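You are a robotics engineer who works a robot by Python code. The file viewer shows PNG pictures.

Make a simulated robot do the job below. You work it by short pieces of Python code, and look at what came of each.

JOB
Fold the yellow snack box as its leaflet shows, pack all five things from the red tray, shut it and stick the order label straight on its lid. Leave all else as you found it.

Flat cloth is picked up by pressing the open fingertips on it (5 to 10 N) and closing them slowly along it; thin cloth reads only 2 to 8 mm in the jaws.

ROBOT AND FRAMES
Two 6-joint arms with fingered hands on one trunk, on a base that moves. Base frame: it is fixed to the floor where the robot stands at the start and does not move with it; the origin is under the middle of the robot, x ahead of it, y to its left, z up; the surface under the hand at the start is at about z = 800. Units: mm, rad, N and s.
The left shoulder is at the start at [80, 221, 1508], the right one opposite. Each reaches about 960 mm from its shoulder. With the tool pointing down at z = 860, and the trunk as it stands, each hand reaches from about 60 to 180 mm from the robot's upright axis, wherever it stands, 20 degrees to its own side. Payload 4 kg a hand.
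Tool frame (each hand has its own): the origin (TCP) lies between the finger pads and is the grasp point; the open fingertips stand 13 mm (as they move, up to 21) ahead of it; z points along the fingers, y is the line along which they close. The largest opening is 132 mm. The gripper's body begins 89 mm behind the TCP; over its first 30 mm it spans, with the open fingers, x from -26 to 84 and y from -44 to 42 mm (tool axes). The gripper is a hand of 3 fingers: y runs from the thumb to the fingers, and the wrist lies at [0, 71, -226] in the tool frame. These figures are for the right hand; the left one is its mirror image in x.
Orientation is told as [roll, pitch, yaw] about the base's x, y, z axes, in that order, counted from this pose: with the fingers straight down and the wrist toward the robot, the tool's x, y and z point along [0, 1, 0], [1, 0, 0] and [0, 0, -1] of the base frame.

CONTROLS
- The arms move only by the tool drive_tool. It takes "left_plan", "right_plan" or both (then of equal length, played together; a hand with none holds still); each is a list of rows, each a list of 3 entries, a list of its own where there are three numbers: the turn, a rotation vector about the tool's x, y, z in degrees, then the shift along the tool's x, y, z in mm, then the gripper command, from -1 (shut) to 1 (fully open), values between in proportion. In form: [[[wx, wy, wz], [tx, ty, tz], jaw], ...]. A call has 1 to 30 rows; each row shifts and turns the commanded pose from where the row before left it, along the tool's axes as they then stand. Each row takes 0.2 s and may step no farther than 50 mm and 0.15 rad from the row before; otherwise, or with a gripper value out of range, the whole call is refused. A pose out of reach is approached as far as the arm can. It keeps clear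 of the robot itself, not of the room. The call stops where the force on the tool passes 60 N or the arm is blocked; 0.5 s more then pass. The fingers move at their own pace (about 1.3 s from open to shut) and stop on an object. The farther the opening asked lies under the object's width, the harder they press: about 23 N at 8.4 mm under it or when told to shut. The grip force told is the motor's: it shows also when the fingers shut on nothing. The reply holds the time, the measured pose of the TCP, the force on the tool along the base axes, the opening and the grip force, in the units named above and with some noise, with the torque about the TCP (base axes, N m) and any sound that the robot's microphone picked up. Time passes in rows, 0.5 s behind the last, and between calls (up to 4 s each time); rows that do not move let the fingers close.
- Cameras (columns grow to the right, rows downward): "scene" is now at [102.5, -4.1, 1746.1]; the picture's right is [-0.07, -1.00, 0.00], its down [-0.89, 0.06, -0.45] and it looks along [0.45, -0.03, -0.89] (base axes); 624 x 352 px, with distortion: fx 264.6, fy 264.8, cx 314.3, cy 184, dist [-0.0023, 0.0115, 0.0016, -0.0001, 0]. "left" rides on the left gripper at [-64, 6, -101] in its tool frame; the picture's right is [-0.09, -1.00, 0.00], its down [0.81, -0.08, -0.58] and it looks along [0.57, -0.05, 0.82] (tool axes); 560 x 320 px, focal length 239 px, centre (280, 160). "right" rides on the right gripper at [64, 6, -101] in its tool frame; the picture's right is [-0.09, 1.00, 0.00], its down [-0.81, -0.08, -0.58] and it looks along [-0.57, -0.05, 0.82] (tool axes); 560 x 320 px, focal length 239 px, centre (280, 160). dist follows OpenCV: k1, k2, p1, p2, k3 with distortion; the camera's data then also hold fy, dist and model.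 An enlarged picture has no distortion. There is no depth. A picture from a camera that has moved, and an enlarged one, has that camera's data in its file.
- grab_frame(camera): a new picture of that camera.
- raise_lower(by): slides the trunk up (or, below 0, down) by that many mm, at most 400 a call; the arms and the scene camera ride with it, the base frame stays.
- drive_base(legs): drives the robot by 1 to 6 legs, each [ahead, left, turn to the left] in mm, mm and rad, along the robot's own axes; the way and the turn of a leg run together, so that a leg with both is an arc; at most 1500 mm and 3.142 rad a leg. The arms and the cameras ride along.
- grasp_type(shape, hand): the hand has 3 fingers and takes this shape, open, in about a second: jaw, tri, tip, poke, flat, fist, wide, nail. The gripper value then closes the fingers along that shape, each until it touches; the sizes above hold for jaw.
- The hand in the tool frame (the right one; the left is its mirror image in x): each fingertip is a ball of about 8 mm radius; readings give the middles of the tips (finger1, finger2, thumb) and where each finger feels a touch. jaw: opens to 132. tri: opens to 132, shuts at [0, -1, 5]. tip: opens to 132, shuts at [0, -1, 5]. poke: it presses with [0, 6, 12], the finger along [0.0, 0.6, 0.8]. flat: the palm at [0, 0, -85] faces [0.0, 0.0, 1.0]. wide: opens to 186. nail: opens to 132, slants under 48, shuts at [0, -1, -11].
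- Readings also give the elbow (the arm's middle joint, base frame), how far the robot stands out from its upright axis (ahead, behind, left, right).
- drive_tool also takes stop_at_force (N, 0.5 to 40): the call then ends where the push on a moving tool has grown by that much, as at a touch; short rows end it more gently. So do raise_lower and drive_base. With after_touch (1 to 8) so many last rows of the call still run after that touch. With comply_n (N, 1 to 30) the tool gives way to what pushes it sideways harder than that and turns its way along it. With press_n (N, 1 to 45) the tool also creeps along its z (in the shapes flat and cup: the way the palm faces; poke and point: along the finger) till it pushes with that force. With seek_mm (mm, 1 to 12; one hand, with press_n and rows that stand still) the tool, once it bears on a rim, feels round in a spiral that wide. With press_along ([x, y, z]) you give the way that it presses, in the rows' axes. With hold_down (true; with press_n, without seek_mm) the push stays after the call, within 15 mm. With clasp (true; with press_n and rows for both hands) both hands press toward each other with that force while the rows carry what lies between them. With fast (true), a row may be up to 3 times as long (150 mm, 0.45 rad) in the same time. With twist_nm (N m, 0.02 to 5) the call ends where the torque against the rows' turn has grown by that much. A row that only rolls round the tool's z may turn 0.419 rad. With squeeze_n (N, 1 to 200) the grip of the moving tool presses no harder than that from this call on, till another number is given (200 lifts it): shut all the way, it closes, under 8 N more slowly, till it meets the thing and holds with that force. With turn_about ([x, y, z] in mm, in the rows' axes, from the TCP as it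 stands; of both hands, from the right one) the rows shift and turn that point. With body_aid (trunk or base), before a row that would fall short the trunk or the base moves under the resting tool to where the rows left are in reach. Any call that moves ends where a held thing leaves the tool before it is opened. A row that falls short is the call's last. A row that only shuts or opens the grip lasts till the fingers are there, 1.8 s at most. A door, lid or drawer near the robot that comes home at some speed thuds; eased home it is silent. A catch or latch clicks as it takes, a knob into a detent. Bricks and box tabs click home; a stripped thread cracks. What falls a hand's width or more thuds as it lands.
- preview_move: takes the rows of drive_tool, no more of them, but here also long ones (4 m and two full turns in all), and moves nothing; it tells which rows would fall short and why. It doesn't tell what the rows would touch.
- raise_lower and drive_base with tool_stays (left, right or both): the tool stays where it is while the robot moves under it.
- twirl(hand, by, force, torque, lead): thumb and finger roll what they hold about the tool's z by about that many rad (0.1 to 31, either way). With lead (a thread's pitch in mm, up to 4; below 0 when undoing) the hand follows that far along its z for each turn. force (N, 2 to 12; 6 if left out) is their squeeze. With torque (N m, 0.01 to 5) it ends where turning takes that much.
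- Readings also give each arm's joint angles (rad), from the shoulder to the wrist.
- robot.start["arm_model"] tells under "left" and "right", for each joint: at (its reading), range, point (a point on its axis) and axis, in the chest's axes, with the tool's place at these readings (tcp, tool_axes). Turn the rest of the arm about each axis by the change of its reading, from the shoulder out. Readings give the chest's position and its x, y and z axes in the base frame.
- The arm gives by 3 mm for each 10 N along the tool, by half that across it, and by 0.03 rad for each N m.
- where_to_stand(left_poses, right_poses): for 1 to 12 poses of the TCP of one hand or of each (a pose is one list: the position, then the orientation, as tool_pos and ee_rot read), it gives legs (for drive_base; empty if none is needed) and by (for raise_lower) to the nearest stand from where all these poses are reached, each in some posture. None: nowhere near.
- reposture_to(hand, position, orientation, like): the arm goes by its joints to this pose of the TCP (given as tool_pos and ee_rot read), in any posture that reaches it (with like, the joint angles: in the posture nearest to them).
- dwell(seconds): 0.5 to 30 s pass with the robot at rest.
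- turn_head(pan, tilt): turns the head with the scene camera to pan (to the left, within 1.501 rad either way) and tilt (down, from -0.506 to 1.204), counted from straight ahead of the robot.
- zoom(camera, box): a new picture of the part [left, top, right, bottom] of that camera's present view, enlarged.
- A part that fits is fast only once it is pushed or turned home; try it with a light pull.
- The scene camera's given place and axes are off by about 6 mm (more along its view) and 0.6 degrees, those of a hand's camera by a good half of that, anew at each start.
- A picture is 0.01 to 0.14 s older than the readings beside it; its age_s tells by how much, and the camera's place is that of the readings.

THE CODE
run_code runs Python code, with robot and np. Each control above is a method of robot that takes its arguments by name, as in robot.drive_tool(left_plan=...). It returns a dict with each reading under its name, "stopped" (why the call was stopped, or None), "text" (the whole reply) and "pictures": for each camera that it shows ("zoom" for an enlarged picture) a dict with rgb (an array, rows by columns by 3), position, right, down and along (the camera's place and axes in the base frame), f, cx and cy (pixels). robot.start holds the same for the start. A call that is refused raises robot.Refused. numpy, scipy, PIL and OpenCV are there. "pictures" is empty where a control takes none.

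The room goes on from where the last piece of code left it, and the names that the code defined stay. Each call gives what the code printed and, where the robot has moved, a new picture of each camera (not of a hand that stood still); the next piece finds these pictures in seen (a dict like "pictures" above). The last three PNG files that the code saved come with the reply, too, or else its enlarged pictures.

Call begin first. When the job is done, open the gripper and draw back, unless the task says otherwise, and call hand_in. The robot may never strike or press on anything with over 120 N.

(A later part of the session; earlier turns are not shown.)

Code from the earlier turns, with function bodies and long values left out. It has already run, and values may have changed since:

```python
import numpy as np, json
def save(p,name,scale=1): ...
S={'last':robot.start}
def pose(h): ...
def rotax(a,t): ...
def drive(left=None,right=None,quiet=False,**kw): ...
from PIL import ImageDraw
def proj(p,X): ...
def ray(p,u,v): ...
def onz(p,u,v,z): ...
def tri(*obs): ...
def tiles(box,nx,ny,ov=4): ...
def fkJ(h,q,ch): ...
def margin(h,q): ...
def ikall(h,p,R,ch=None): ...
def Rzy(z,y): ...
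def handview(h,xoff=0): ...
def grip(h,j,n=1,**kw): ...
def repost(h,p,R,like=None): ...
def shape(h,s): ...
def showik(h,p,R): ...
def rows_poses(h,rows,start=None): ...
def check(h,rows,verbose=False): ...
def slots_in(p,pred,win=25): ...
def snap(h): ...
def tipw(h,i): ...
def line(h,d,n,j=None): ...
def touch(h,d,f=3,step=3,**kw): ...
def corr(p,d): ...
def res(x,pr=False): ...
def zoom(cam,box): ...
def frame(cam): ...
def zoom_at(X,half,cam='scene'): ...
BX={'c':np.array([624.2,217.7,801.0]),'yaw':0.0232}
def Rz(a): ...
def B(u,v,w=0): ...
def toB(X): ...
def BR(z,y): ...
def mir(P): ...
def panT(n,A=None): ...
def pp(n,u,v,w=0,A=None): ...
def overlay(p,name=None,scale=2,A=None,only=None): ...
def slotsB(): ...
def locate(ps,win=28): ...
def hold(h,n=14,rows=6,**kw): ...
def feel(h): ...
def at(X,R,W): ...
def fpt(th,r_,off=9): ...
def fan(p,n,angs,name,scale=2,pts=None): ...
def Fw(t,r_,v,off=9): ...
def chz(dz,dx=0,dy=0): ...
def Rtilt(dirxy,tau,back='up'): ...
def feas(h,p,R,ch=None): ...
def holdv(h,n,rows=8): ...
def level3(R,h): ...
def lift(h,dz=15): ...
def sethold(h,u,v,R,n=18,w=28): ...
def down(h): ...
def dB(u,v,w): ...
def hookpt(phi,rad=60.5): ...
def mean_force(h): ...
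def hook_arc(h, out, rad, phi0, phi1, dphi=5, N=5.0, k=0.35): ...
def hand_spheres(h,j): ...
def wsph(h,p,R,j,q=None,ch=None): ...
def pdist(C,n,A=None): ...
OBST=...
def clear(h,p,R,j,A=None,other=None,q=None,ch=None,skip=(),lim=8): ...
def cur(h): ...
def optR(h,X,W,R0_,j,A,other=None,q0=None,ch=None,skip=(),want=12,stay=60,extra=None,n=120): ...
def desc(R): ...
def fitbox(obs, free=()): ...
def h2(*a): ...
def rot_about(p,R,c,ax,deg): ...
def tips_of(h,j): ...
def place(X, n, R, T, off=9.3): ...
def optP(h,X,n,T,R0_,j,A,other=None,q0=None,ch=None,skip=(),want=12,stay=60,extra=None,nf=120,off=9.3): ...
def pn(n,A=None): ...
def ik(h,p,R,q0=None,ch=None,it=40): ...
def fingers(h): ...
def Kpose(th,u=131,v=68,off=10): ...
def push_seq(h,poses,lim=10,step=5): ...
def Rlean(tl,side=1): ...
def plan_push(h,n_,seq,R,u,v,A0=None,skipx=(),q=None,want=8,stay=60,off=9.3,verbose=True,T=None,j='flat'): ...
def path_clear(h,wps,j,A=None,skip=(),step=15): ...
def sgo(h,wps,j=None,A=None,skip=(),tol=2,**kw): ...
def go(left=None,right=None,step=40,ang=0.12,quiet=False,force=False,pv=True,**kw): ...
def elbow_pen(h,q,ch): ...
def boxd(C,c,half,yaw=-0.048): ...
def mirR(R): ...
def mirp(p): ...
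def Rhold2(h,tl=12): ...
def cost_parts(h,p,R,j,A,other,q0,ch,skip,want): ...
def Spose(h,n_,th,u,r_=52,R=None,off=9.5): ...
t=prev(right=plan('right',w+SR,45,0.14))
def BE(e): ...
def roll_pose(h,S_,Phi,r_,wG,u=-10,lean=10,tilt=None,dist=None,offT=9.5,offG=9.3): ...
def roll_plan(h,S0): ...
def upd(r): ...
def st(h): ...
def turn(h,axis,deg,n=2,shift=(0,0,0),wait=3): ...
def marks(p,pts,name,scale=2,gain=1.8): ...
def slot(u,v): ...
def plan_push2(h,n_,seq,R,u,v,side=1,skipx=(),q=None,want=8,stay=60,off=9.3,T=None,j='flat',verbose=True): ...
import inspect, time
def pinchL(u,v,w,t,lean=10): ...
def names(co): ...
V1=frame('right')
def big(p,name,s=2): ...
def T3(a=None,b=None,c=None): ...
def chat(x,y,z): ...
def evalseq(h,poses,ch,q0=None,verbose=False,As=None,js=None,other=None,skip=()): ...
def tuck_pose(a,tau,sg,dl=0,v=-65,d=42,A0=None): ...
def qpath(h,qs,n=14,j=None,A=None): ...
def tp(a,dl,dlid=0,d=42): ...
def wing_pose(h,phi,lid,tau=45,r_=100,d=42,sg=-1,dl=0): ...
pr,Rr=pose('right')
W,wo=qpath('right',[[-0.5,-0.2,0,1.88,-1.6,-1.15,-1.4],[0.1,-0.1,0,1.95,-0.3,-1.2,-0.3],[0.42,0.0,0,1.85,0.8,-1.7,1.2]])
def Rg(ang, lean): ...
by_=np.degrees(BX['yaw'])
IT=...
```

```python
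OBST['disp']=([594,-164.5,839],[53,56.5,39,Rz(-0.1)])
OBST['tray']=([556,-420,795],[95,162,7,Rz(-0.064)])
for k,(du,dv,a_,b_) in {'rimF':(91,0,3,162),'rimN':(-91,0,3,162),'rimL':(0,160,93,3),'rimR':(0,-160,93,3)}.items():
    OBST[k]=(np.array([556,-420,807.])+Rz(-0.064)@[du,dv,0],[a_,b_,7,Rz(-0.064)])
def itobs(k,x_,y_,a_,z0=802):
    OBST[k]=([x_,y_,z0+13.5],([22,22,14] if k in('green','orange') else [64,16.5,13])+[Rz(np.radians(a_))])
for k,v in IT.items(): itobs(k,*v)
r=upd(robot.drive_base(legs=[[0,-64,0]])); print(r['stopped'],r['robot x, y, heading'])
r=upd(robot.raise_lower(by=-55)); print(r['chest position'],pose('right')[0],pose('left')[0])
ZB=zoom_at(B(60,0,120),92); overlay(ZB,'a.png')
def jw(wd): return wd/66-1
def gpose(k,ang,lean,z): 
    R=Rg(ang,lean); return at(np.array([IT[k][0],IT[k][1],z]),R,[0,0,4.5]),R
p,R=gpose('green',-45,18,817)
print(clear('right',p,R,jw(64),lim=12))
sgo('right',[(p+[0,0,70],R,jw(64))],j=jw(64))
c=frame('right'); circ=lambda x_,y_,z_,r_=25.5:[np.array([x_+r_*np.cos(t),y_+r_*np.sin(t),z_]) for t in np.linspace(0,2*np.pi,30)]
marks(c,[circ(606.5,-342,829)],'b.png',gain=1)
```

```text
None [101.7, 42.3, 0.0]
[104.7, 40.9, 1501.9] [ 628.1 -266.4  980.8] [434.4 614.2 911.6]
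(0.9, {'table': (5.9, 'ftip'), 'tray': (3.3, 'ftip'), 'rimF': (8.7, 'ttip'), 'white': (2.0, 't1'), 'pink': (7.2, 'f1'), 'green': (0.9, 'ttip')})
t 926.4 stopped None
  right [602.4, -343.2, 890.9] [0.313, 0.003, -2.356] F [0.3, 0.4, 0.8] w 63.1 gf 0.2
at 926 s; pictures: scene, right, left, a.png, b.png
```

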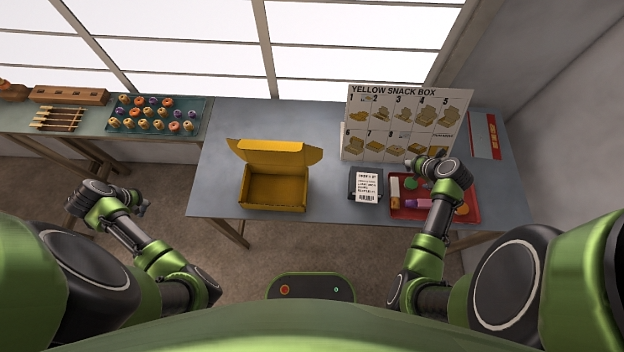

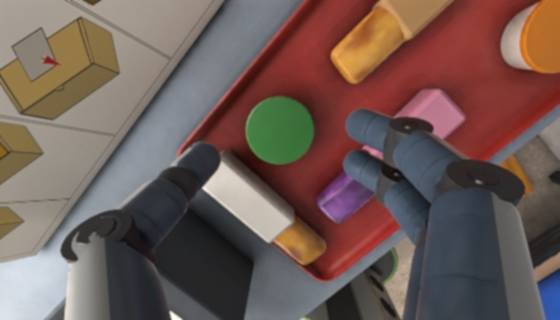

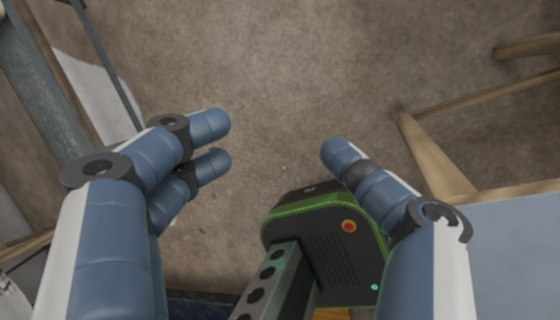

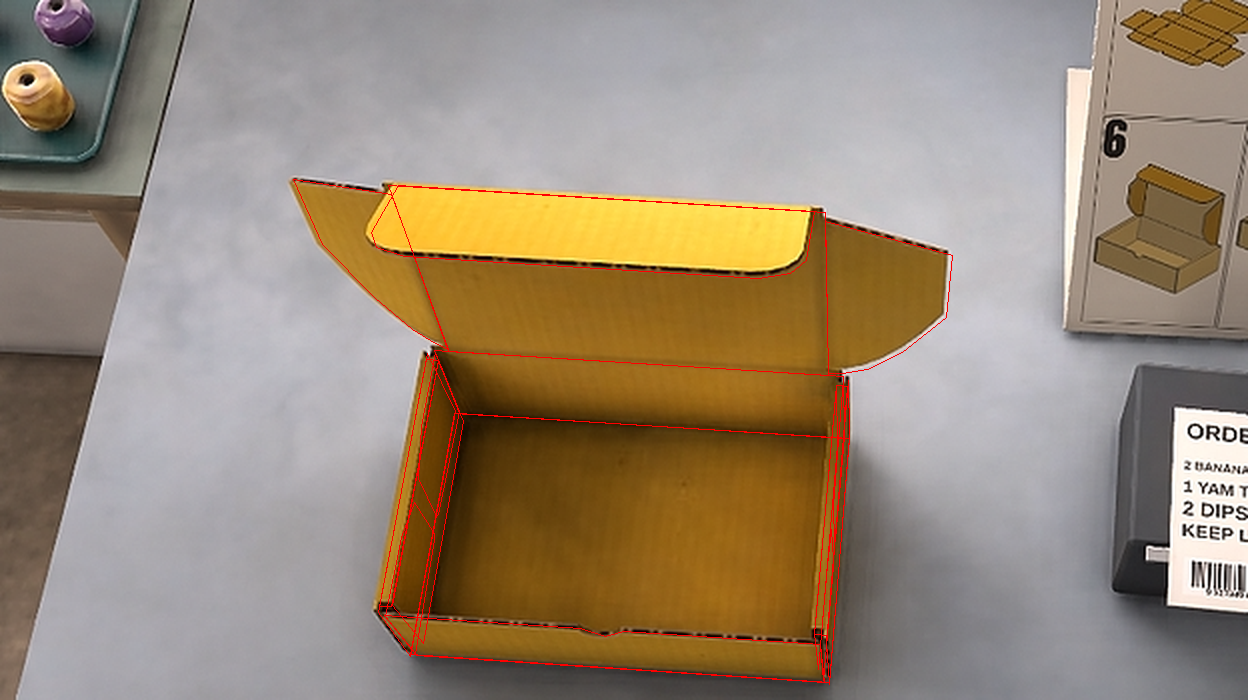

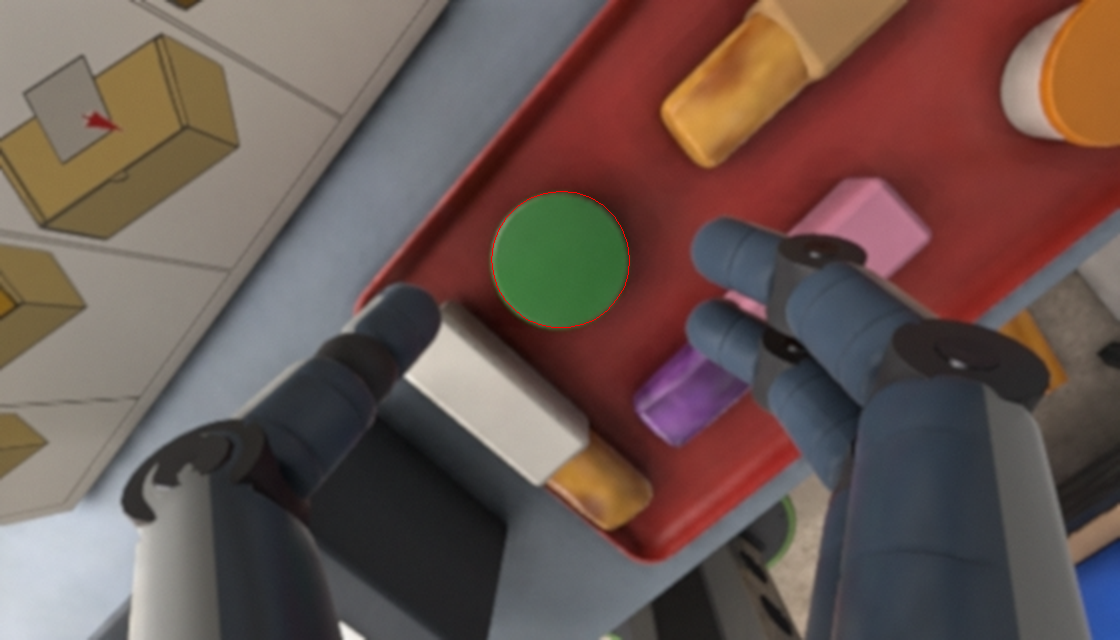

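```python
def ppos(h,p,R,j=None,n=2):
    # settle onto a pose (cancels the drift of the commanded pose)
    for _ in range(n):
        if np.linalg.norm(pose(h)[0]-p)<0.9: break
        go(**{h:[(p,R,j)]},quiet=True,pv=False)
def pick(k,ang,lean,z,wd,sq=6,up=75):
    p,R=gpose(k,ang,lean,z); print('clear',clear('right',p,R,jw(wd),lim=6))
    go(right=[(p+[0,0,32],R,jw(wd))],step=15,quiet=True); ppos('right',p+[0,0,32],R)
    r=go(right=[(p,R)],step=5,quiet=True,stop_at_force=3); print('down',r['stopped'],np.round(pose('right')[0]-p,1))
    if r['stopped']: return False
    r=upd(robot.dwell(seconds=1)); F0=mean_force('right')
    grip('right',-1,6,squeeze_n=sq); st('right'); print(feel('right'))
    p_,R_=pose('right'); HELD.update(k=k,c=R_.T@(np.array([IT[k][0],IT[k][1],802.])-p_),Rp=R_.copy(),ang=ang,lean=lean)
    OBST.pop(k,None)
    drive(right=line('right',[0,0,15],4)+line('right',[0,0,up-15],4),quiet=True)
    r=upd(robot.dwell(seconds=2)); print('weight',np.round(F0-mean_force('right'),2),r['right_width'],r['right_finger_force'])
    return True
HELD={}
pick('green',-52,18,817,62)
```

```text
clear (0.9, {'table': (5.8, 'ftip'), 'tray': (3.2, 'ftip'), 'pink': (5.0, 'f1'), 'green': (0.9, 'ttip')})
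down stopped in row 7 (right hand): the force on the tool changed by as much as was asked; the commanded pose now lies on the row's line, as far along as the tool got [ 0.7 -1.9  2.9]
at 931 s; pictures: scene, right
```

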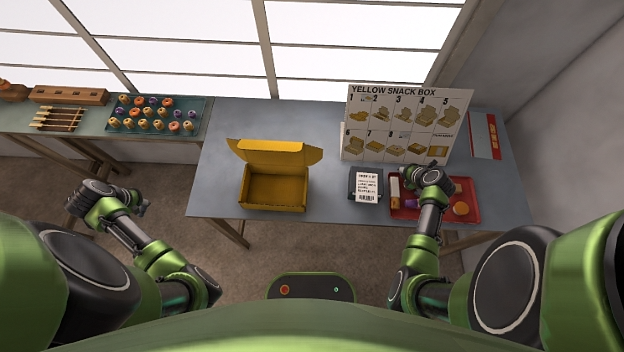

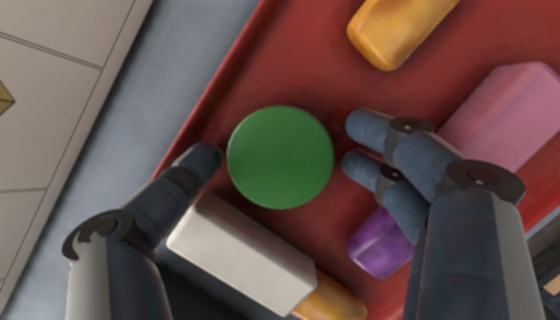

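```python
print(feel('right'),S['last']['right_force'],[np.round(tipw('right',i),1).tolist() for i in range(3)])
p,R=pose('right'); t=S['last']['right_touch']; print(t)
```

```text
[] [-0.5, 0.5, -0.4] [[583.3, -377.3, 822.9], [569.7, -358.9, 816.5], [638.6, -318.9, 820.4]]
Traceback (most recent call last):
  File "code155", line 2, in <module>
    p,R=pose('right'); t=S['last']['right_touch']; print(t)
                         ~~~~~~~~~^^^^^^^^^^^^^^^
KeyError: 'right_touch'
at 931 s; pictures: none, as the robot has not moved
```

```python
def close_lift(k,ang,lean,sq=6,up=75):
    r=upd(robot.dwell(seconds=1)); F0=mean_force('right')
    grip('right',-1,6,squeeze_n=sq); st('right'); print(feel('right'))
    p_,R_=pose('right'); HELD.update(k=k,c=R_.T@(np.array([IT[k][0],IT[k][1],802.])-p_),Rp=R_.copy(),ang=ang,lean=lean)
    OBST.pop(k,None)
    drive(right=line('right',[0,0,15],4)+line('right',[0,0,up-15],4),quiet=True)
    r=upd(robot.dwell(seconds=2)); print('weight',np.round(F0-mean_force('right'),2),r['right_width'],r['right_finger_force'],feel('right'))
r=touch('right',[0.0,1.0,-2],4,1,quiet=True); print(r['stopped'],feel('right'))
close_lift('green',-52,18)
save(zoom_at(pose('right')[0],40),'a.png')
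```

```text
None ['right_touch: [-, [-15.6, 40.0, 14.7], -]']
[  62.9 -507.6   21.9] F [-0.9 -0.9  3.8] w 41.6 gf 6.3
['right_touch: [[9.5, 23.7, 1.2], [-12.7, 24.1, 10.1], [-0.4, -22.6, -0.4]]']
weight [ 0.35 -0.62  3.55] 41.3 6.2 ['right_touch: [[9.0, 23.8, 0.9], [-9.6, 22.2, 5.4], [0.1, -23.2, 1.3]]']
at 940 s; pictures: scene, right, a.png
```

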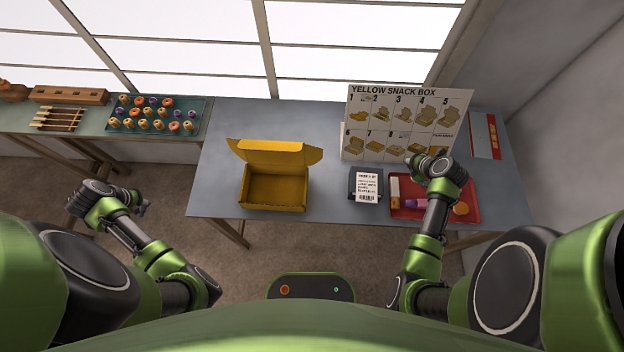

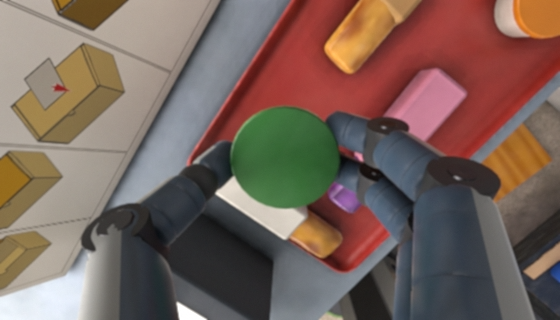

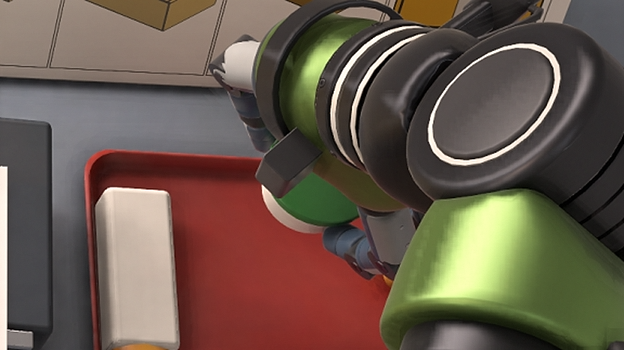

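```python
ZT0=804.5
HELD['c']=HELD['c']+HELD['Rp'].T@np.array([0,0,ZT0-802])
OBST['tray']=([556,-420,797.5],[95,162,7,Rz(-0.064)])
BX['c']=BX['c']+np.array([0.5,1.5,0])
def hpose(u,v,w,ang=None):
    # pose that puts the held thing's bottom centre at box (u,v,w), level
    R=Rz(np.radians((by_ if ang is None else ang)-HELD['ang']))@HELD['Rp']
    return at(B(u,v,w),R,HELD['c']),R
j_=jw(44)
for u in (15,20,24,28): print(u,clear('right',*hpose(u,33,1.3),jw(56),lim=8))
wp=[(np.array([540,-300,975.]),hpose(0,0,0,-30)[1]),hpose(-70,-60,150),hpose(-50,33,110),hpose(-20,33,85),hpose(0,33,50),hpose(22,33,20)]
print(path_clear('right',wp,j_))
```

```text
15 (2.5, {'base': (2.5, 'ftip'), 'IL': (7.1, 't0'), 'table': (5.4, 'ftip')})
20 (2.5, {'base': (2.5, 'ftip'), 'IL': (7.1, 't0'), 'table': (5.4, 'ftip')})
24 (2.5, {'base': (2.5, 'ftip'), 'IL': (7.1, 't0'), 'table': (5.4, 'ftip')})
28 (2.5, {'base': (2.5, 'ftip'), 'lid': (4.7, 'cam'), 'IL': (7.1, 't0'), 'table': (5.4, 'ftip')})
{}
at 940 s; pictures: none, as the robot has not moved
```

```python
def setdown(u,v,wd):
    ppos('right',*hpose(u,v,12))
    r=touch('right',[0,0,-18],1.5,1.5,quiet=True); p_,R_=pose('right'); c_=toB(p_+R_@HELD['c']); print('set',r['stopped'] is not None,np.round(c_,1),np.round(r['right_force'],1))
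    if not r['stopped']: return False
    grip('right',jw(wd),4); st('right'); return True
sgo('right',wp,j=j_,step=25,quiet=True)
setdown(22,33,56)
lift('right',40); st('right')
c=frame('right'); marks(c,[circ(*B(22,33,26))],'b.png',gain=1.2)
```

```text
set True [21.9 35.2  2.4] [-0.1  0.8 -0.2]
[21.  35.6 20.9] F [ 0.2  0.1 -0.2] w 55.5 gf 0.1
[21.1 35.4 61.3] F [-0.1  0.2 -0.3] w 56.1 gf 0.1
at 954 s; pictures: scene, right, b.png
```

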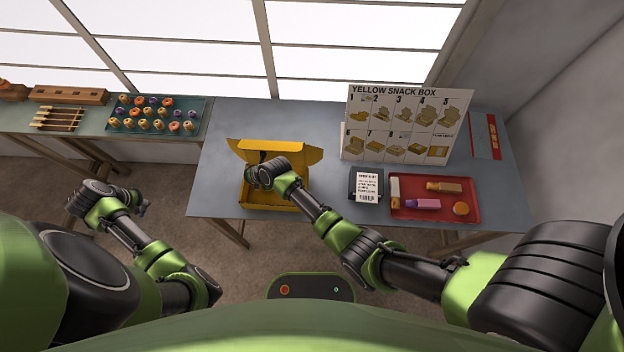

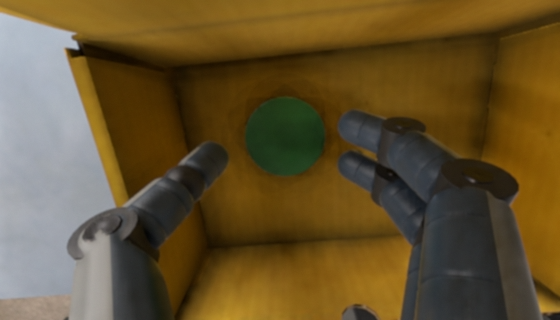

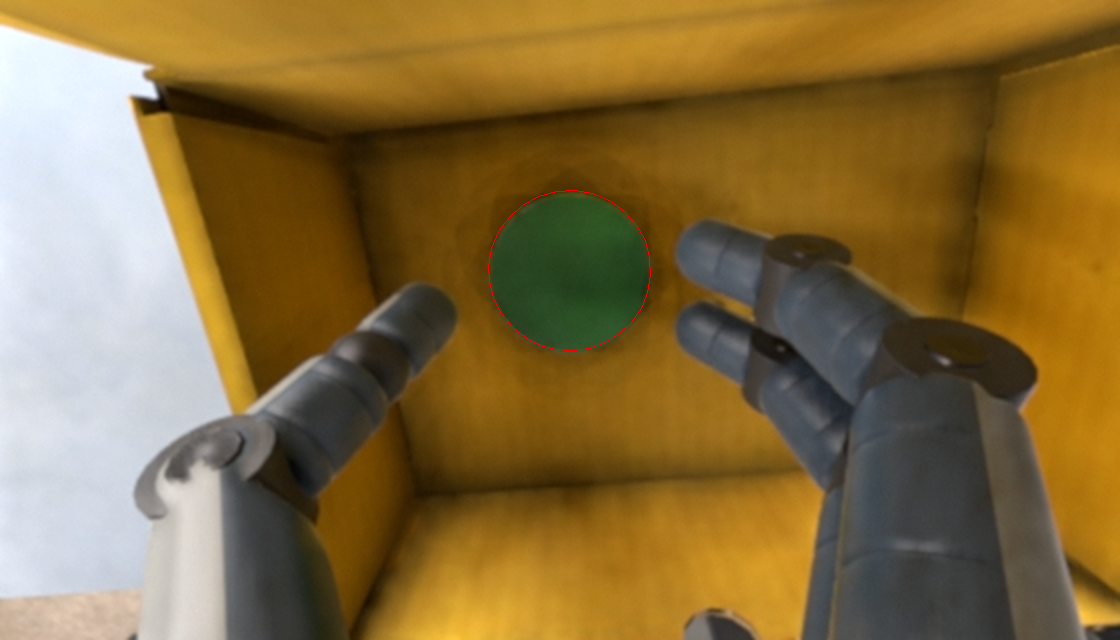

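```python
def Rpush(lean,tilt): return rotax(dB(1,0,0),np.radians(tilt))@Rg(by_,lean)
TH=[0,-8.5,4]
def dip_push(c0,c1,lean,w=23):
    c0=np.array(c0,float);c1=np.array(c1,float); d=(c1-c0)/np.linalg.norm(c1-c0); R=Rpush(lean,20)
    a=c0-d*44; b=c1-d*35.5
    wp=[(at(B(a[0],a[1],50),R,TH),R,-1),(at(B(a[0],a[1],w),R,TH),R,-1)]; e=(at(B(b[0],b[1],w),R,TH),R,-1)
    print(path_clear('right',wp+[e],-1))
    go(right=wp[:1],step=15,quiet=True); grip('right',-1,4); ppos('right',*wp[0]); go(right=wp[1:],step=8,quiet=True,stop_at_force=3)
    r=go(right=[e],step=4,quiet=True,stop_at_force=4); print(r['stopped'],np.round(toB(tipw('right',2)),1))
    drive(right=line('right',dB(-d[0]*6,-d[1]*6,0),2)+line('right',dB(0,0,35),3),quiet=True)
dip_push((22,33),(37,71),18)
c=frame('right'); marks(c,[circ(*B(37,71,26))],'b.png',gain=1.2)
```

```text
{'base': (3.7, 'ftip'), 'table': (6.6, 'ftip')}
None [24.4 34.4 21. ]
at 963 s; pictures: scene, right, b.png
```

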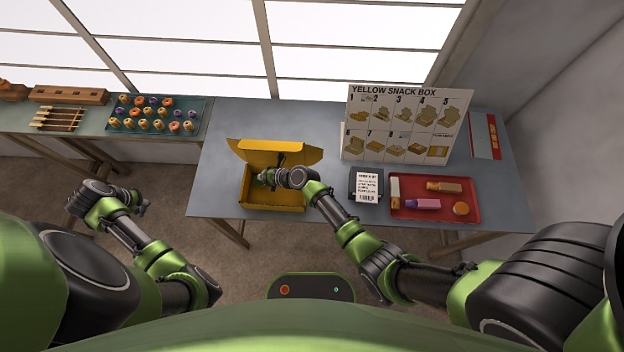

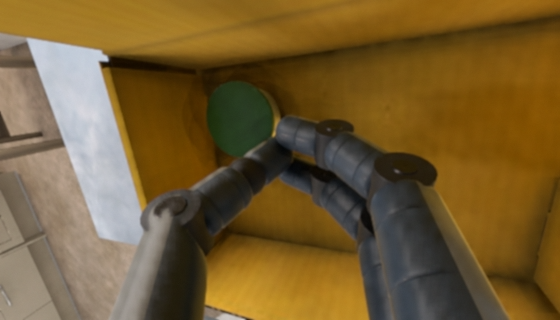

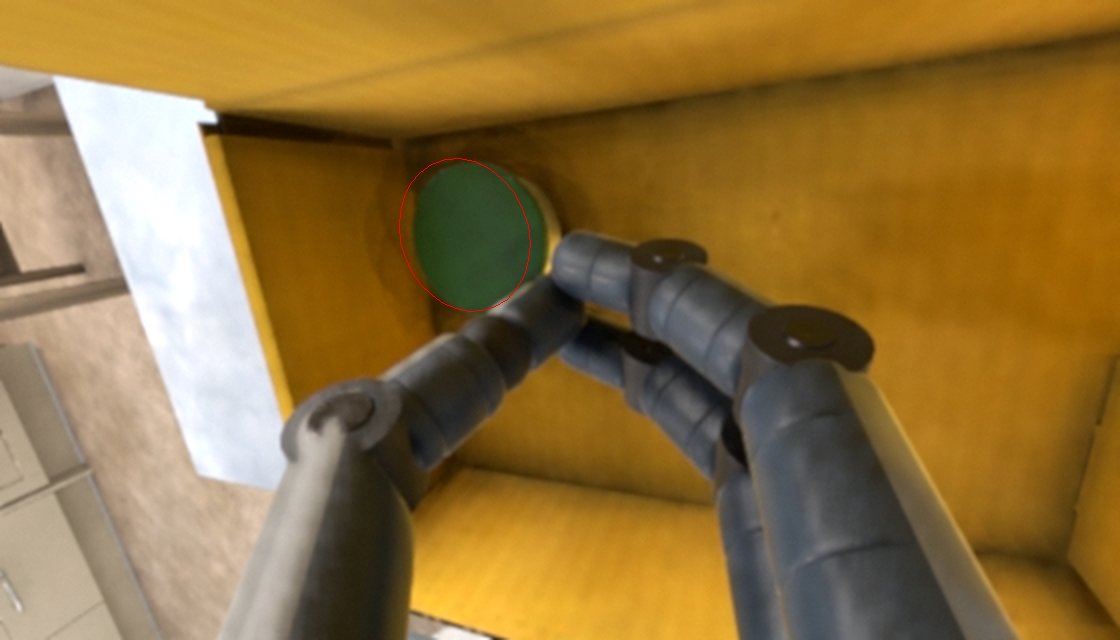

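```python
dip_push((36,65),(37,75),18)
c=frame('right'); I=overlay(c,only=['base','K','IL','TL']); D=ImageDraw.Draw(I); D.line([tuple(x) for x in proj(c,np.array(circ(*B(37,72,26))))*2],fill=(0,255,255)); I.save('a.png')
def exit_box():
    p_,R_=pose('right'); b=toB(p_); R=Rg(by_,16)
    sgo('right',[(B(min(b[0],-10),b[1],100),R),(B(-65,min(b[1],20),150),R),(B(-70,-100,175),R)],step=30,quiet=True)
exit_box()
p,R=gpose('orange',-50,10,819)
sgo('right',[(np.array([520,-300,975.]),Rg(-35,14),jw(62)),(p+[0,0,130],R),(p+[0,0,70],R)],j=jw(62),quiet=True)
c=frame('right'); marks(c,[circ(507,-512.6,829)],'b.png',gain=1)
```

```text
{'lid': (-0.2, 'cam'), 'base': (3.7, 'ftip'), 'table': (6.6, 'ftip')}
None [35.7 35.  20.8]
at 978 s; pictures: scene, right, a.png, b.png
```

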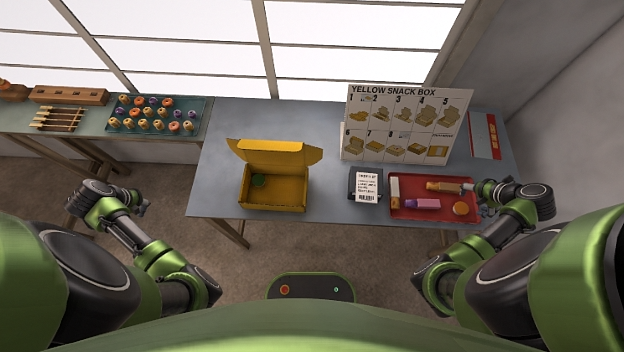

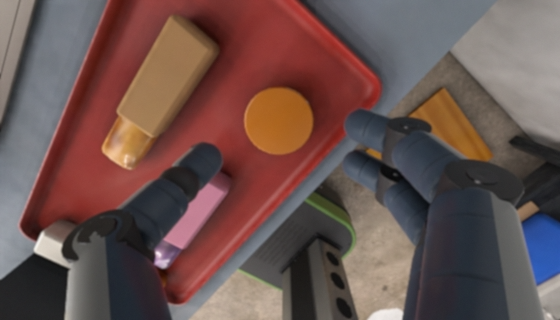

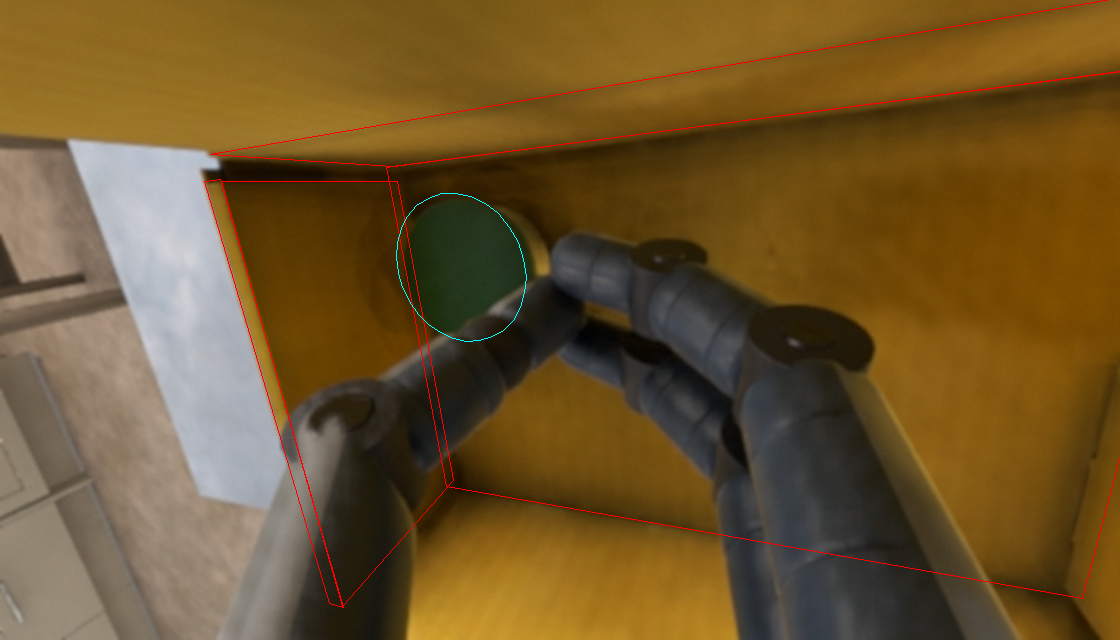

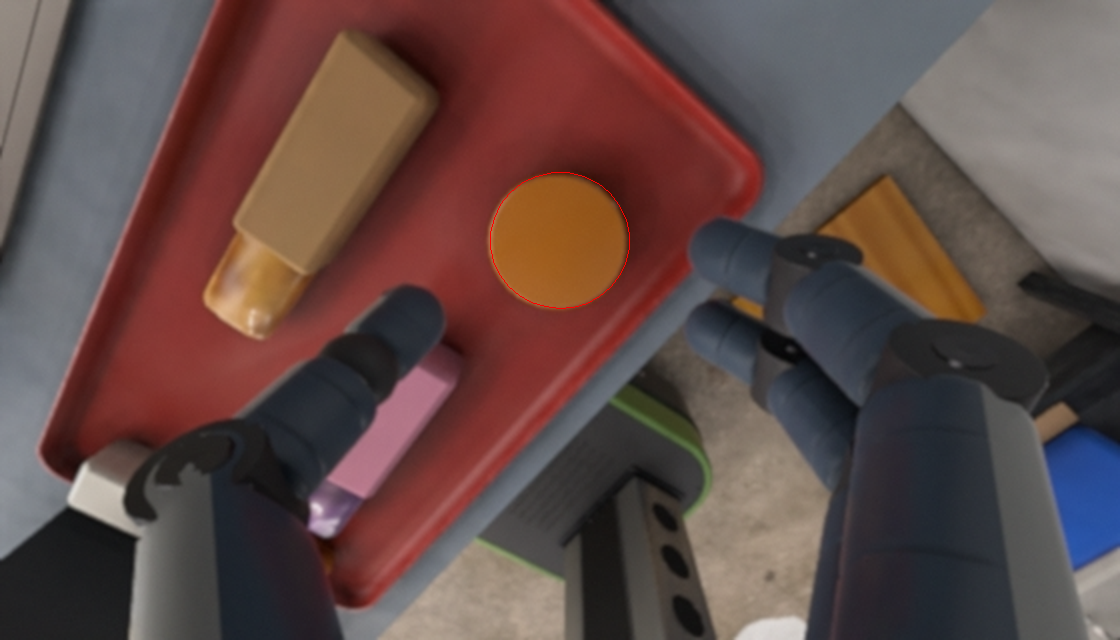

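```python
def pick(k,ang,lean,z,wd,sq=6,up=75):
    p,R=gpose(k,ang,lean,z); print('clear',clear('right',p,R,jw(wd),lim=6))
    go(right=[(p+[0,0,32],R,jw(wd))],step=15,quiet=True); ppos('right',p+[0,0,32],R)
    r=go(right=[(p,R)],step=4,quiet=True,stop_at_force=3); e=pose('right')[0]-p; print('down',r['stopped'],np.round(e,1),feel('right'))
    if e[2]>3.5: return False
    close_lift(k,ang,lean,sq,up); return True
OBST['green']=(B(36,71,13),[22,22,13,Rz(BX['yaw'])])
if pick('orange',-32,10,819,60):
    wp=[(np.array([520,-480,975.]),HELD['Rp']),(np.array([520,-300,975.]),hpose(0,0,0,-25)[1]),hpose(-70,-60,150),hpose(-50,30,110),hpose(-27,30,85),hpose(-25,31,20)]
    print(path_clear('right',wp,jw(44)), clear('right',*hpose(-25,33,1.3),jw(56),lim=8))
```

```text
clear (1.0, {'tray': (4.3, 'ftip'), 'orange': (1.0, 'ftip')})
down None [1.4 1.  0.5] []
[ -23.3 -685.7   22.3] F [0.2 0.2 0.1] w 42.2 gf 6.0
['right_touch: [[9.5, 24.0, 1.0], [-8.3, 21.8, 4.1], [0.0, -22.5, 0.1]]']
weight [-0.07  0.04  0.25] 42.1 6.7 ['right_touch: [[9.7, 24.3, 1.5], [-8.9, 22.1, 3.8], [0.4, -23.2, -0.5]]']
{'tuck': (5.4, 'cam')} (5.5, {'base': (6.7, 'ftip'), 'TL': (6.0, 't0'), 'IL': (5.5, 't0')})
at 989 s; pictures: scene, right
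```

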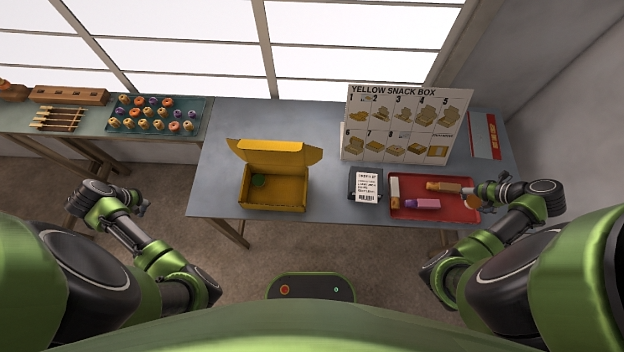

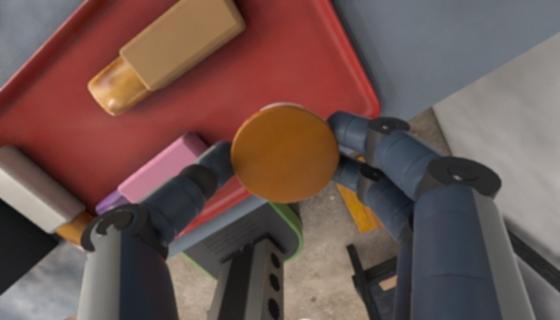

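```python
HELD['c']=HELD['c']+HELD['Rp'].T@np.array([0,0,ZT0-802])
wp=[(np.array([520,-480,975.]),HELD['Rp']),(np.array([520,-300,975.]),hpose(0,0,0,-25)[1]),hpose(-80,-60,150),hpose(-62,30,105),hpose(-35,30,80),hpose(-25,31,50),hpose(-25,31,20)]
sgo('right',wp,j=jw(44),step=25,quiet=True)
if setdown(-25,31,56):
    lift('right',40); st('right')
    c=frame('right'); marks(c,[circ(*B(-25,31,26)),circ(*B(36,71,26))],'b.png',gain=1.2)
```

```text
set True [-25.7  32.6   1.3] [ 0.3  0.2 -0.5]
[-24.6  34.6  20.3] F [-0.1 -0.1 -0.1] w 55.8 gf 0.1
[-24.2  33.5  60.4] F [-0.2 -0.4 -0.1] w 55.8 gf 0.1
at 1006 s; pictures: scene, right, b.png
```

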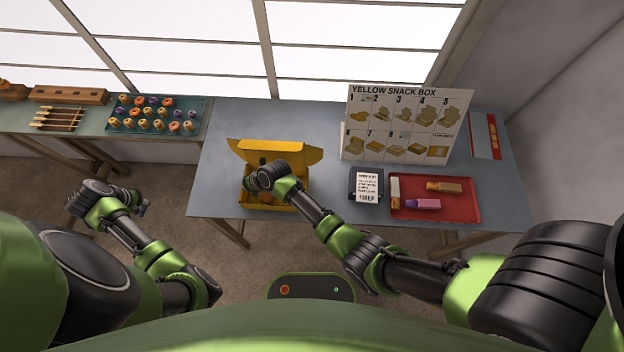

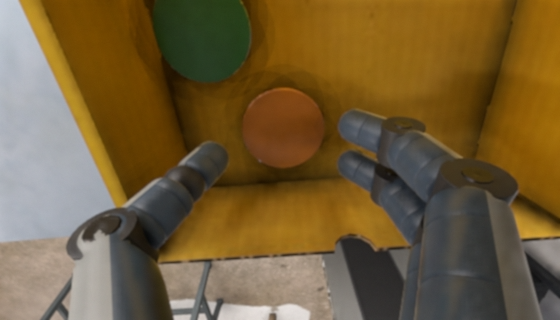

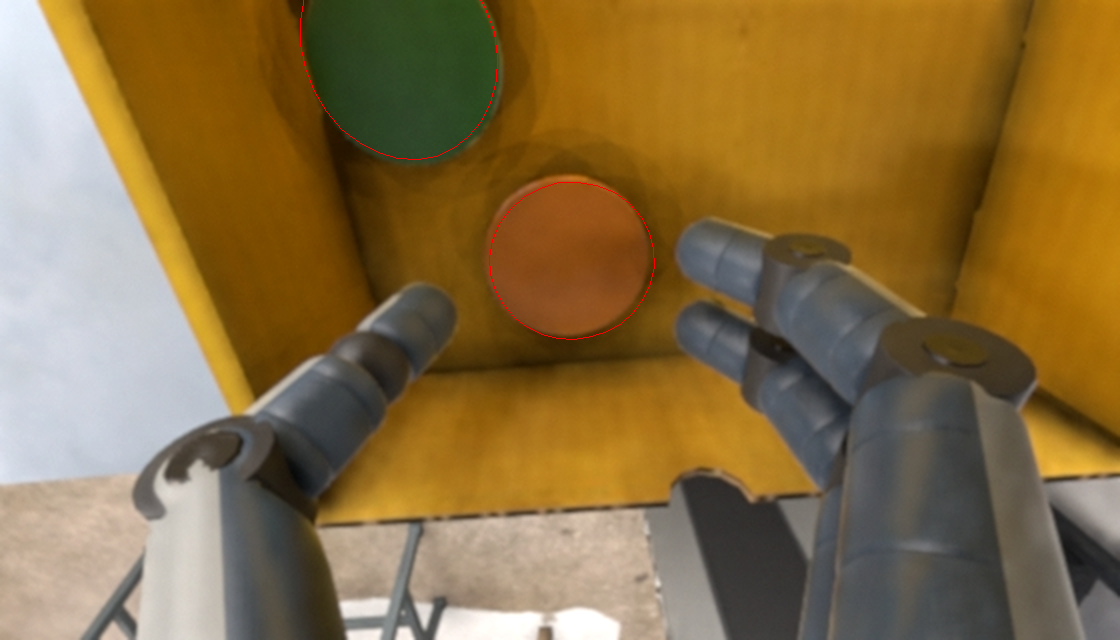

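```python
dip_push((-23.5,32),(-22,76),10)
c=frame('right'); marks(c,[circ(*B(-22,71,26)),circ(*B(36,71,26))],'a.png',gain=1.2)
OBST['orange']=(B(-22,71,13),[22,22,13,Rz(BX['yaw'])])
exit_box()
def rectp(x_,y_,a_,z_=827,l0=-19,l1=64,hw=16.5): return [np.array([x_,y_,z_])+Rz(np.radians(a_))@[a,b,0] for a,b in ((l0,-hw),(l1,-hw),(l1,hw),(l0,hw),(l0,-hw))]
p,R=gpose('pink',-91.5,10,818)
sgo('right',[(np.array([520,-250,975.]),Rg(-45,14),jw(48)),(p+[0,0,140],R),(p+[0,0,70],R)],j=jw(48),quiet=True)
c=frame('right'); marks(c,[rectp(*IT[k]) for k in ('pink','brown','white')],'b.png',gain=1)
```

```text
{'base': (5.2, 'ftip')}
None [-23.9  36.4  22.5]
at 1025 s; pictures: scene, right, a.png, b.png
```

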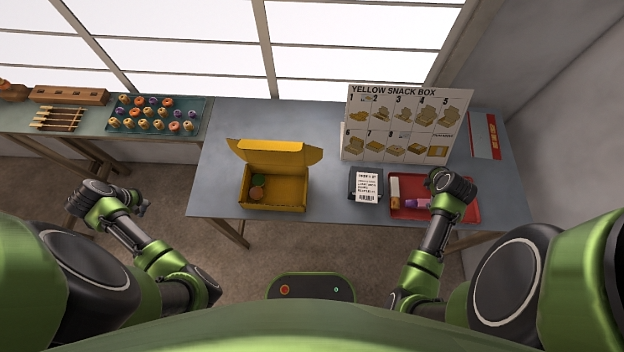

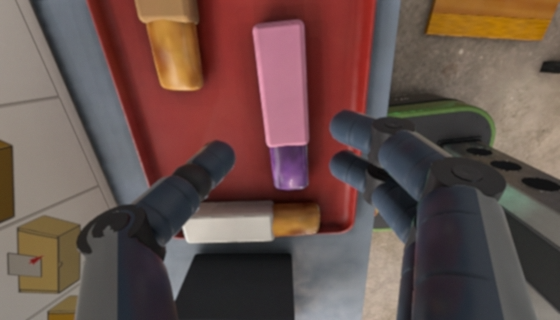

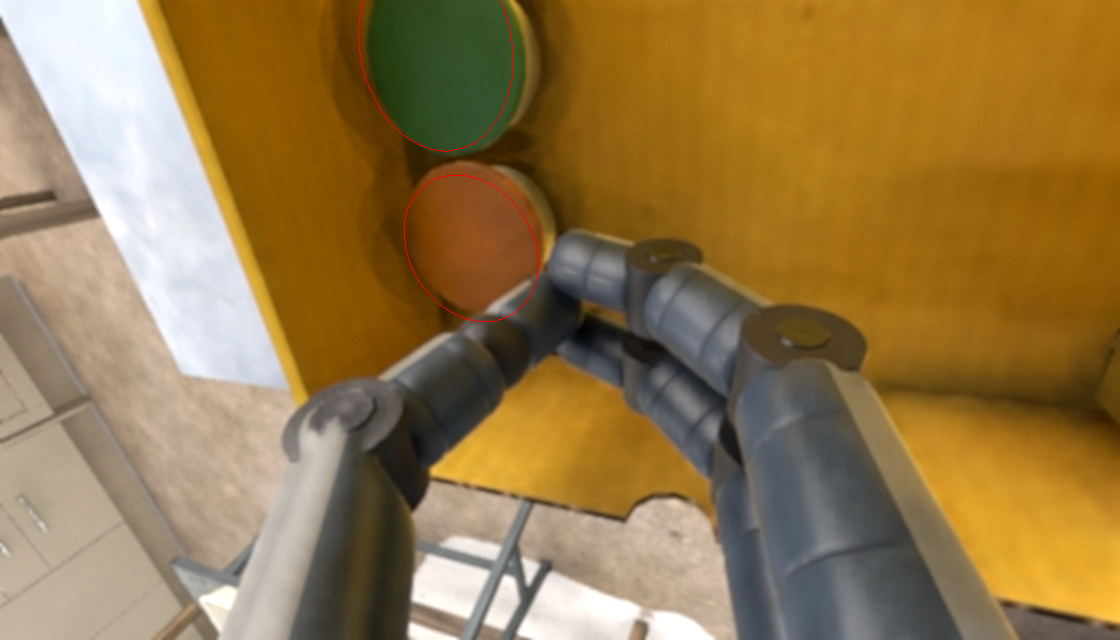

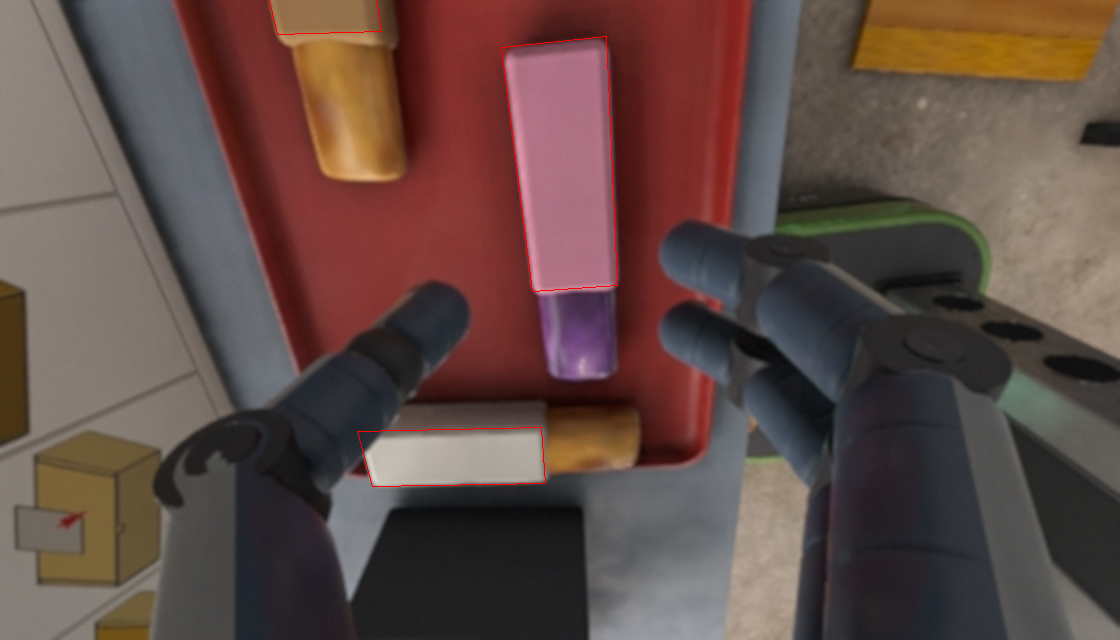

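```python
OBST['green']=(B(36,69,13),[22,22,13,Rz(BX['yaw'])]); OBST['orange']=(B(-19,69,13),[22,22,13,Rz(BX['yaw'])])
ok=pick('pink',-91.5,10,818.5,46,sq=7)
HELD['c']=HELD['c']+HELD['Rp'].T@np.array([0,0,ZT0-802])
import heapq
def hpose2(u,v,w,pit):
    p,R=hpose(u,v,w); Q=rotax(dB(0,-1,0),np.radians(pit)); c=B(u,v,w+12)
    return c+Q@(p-c),Q@R
def item_sph(u,v,w,pit):
    Q=rotax(dB(0,-1,0),np.radians(pit)); L=np.array([dB(a,b,c) for a in (-59,-30,0,30,59) for b in (-11.5,11.5) for c in (-7,7)])
    return B(u,v,w+12)+L@Q.T
def cl2(u,v,w,pit,j=jw(34)):
    p,R=hpose2(u,v,w,pit); C,rad,N=wsph('right',p,R,j); C=np.vstack([C,item_sph(u,v,w,pit)]); rad=np.r_[rad,np.full(20,5.5)]
    return min((pdist(C,n,None)-rad).min() for n in ('F','K','lid','tuck','dR'))
def widest(v,start=(-90,110,0),goal=(2,20,0)):
    us=np.arange(-90,11,4); ws=np.arange(20,121,5); ps=np.arange(-10,31,5); val={}
    def V(i):
        if i not in val: val[i]=min(cl2(us[i[0]],v,ws[i[1]],ps[i[2]]),20)
        return val[i]
    ix=lambda q:(int(np.argmin(abs(us-q[0]))),int(np.argmin(abs(ws-q[1]))),int(np.argmin(abs(ps-q[2]))))
    s,g=ix(start),ix(goal); Q=[(0,s,None)]; par={}
    while Q:
        c,i,pa=heapq.heappop(Q)
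        if i in par: continue
        par[i]=pa
        if i==g: break
        for d in [(a,b,c_) for a in(-1,0,1) for b in(-1,0,1) for c_ in(-1,0,1) if a or b or c_]:
            k=(i[0]+d[0],i[1]+d[1],i[2]+d[2])
            if k in par or not(0<=k[0]<len(us) and 0<=k[1]<len(ws) and 0<=k[2]<len(ps)): continue
            heapq.heappush(Q,(c+np.linalg.norm(d)*(1+np.exp((10-V(k))/2)),k,i))
    out=[];i=g
    while i: out.append((us[i[0]],ws[i[1]],ps[i[2]],round(V(i),1))); i=par[i]
    return out[::-1]
t0=time.time(); WP=widest(-40); print(time.time()-t0,[tuple(float(x) for x in w) for w in WP])
```

```text
clear (3.7, {'tray': (3.7, 'ftip')})
down None [-1.   0.2  2.9] []
[ -16.6 -547.    24.6] F [-0.1 -0.1  0.1] w 28.1 gf 6.9
['right_touch: [[10.8, 16.8, 4.6], [-11.9, 17.4, 5.3], [0.5, -16.0, 4.1]]']
weight [ 0.02 -0.21  0.68] 29.1 7.2 ['right_touch: [[11.2, 16.0, 4.9], [-11.4, 15.7, 5.0], [0.1, -17.3, 4.0]]']
9.810785055160522 [(-90.0, 110.0, 0.0, 20.0), (-86.0, 105.0, 5.0, 20.0), (-82.0, 105.0, 5.0, 20.0), (-78.0, 105.0, 5.0, 20.0), (-74.0, 105.0, 5.0, 20.0), (-70.0, 105.0, 5.0, 20.0), (-66.0, 105.0, 10.0, 20.0), (-62.0, 105.0, 15.0, 20.0), (-58.0, 105.0, 15.0, 20.0), (-54.0, 105.0, 15.0, 20.0), (-50.0, 105.0, 15.0, 20.0), (-46.0, 105.0, 15.0, 20.0), (-42.0, 105.0, 15.0, 20.0), (-38.0, 105.0, 15.0, 20.0), (-34.0, 105.0, 15.0, 20.0), (-30.0, 105.0, 15.0, 19.2), (-26.0, 105.0, 15.0, 18.1), (-22.0, 105.0, 15.0, 17.7), (-18.0, 105.0, 15.0, 17.9), (-14.0, 105.0, 15.0, 14.2), (-10.0, 100.0, 20.0, 13.2), (-6.0, 95.0, 25.0, 13.9), (-2.0, 90.0, 25.0, 15.4), (2.0, 85.0, 25.0, 16.7), (2.0, 80.0, 25.0, 15.5), (2.0, 75.0, 25.0, 15.2), (2.0, 70.0, 25.0, 15.1), (2.0, 65.0, 25.0, 14.9), (2.0, 60.0, 25.0, 14.8), (2.0, 55.0, 25.0, 14.5), (2.0, 50.0, 25.0, 14.1), (2.0, 45.0, 25.0, 13.6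), (2.0, 40.0, 20.0, 11.6), (2.0, 35.0, 15.0, 10.0), (2.0, 30.0, 10.0, 8.9), (2.0, 25.0, 5.0, 8.3), (2.0, 20.0, 0.0, 8.1)]
at 1037 s; pictures: scene, right
```

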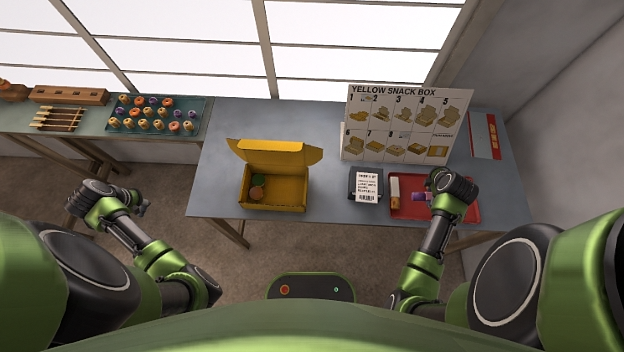

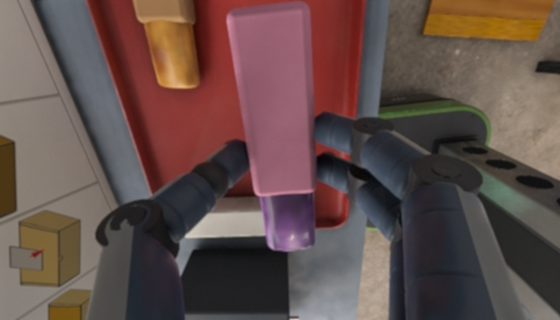

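```python
ENT=((-90,110,5),(-30,105,15),(-10,100,20),(-2,90,23),(2,80,23),(2,48,22),(2,30,8),(2,16,0))
def carry_in(v):
    p_,R_=pose('right')
    wp=[(np.array([p_[0],p_[1],965.]),R_),(np.array([510,-270,975.]),hpose(0,0,0,(HELD['ang']+by_)/2)[1]),hpose2(-95,-130,150,5),hpose2(-90,v,120,5)]
    sgo('right',wp,j=jw(34),step=25,quiet=True)
    wp=[hpose2(u,v,w,pt) for u,w,pt in ENT]
    r=sgo('right',wp,j=jw(34),step=10,ang=0.07,quiet=True,stop_at_force=3); print('in',r['stopped'])
    return not r['stopped']
if carry_in(-40):
    c=frame('right'); I=overlay(c,only=['base','K','F','IR']); I.save('a.png')
```

```text
in None
at 1050 s; pictures: scene, right, a.png
```

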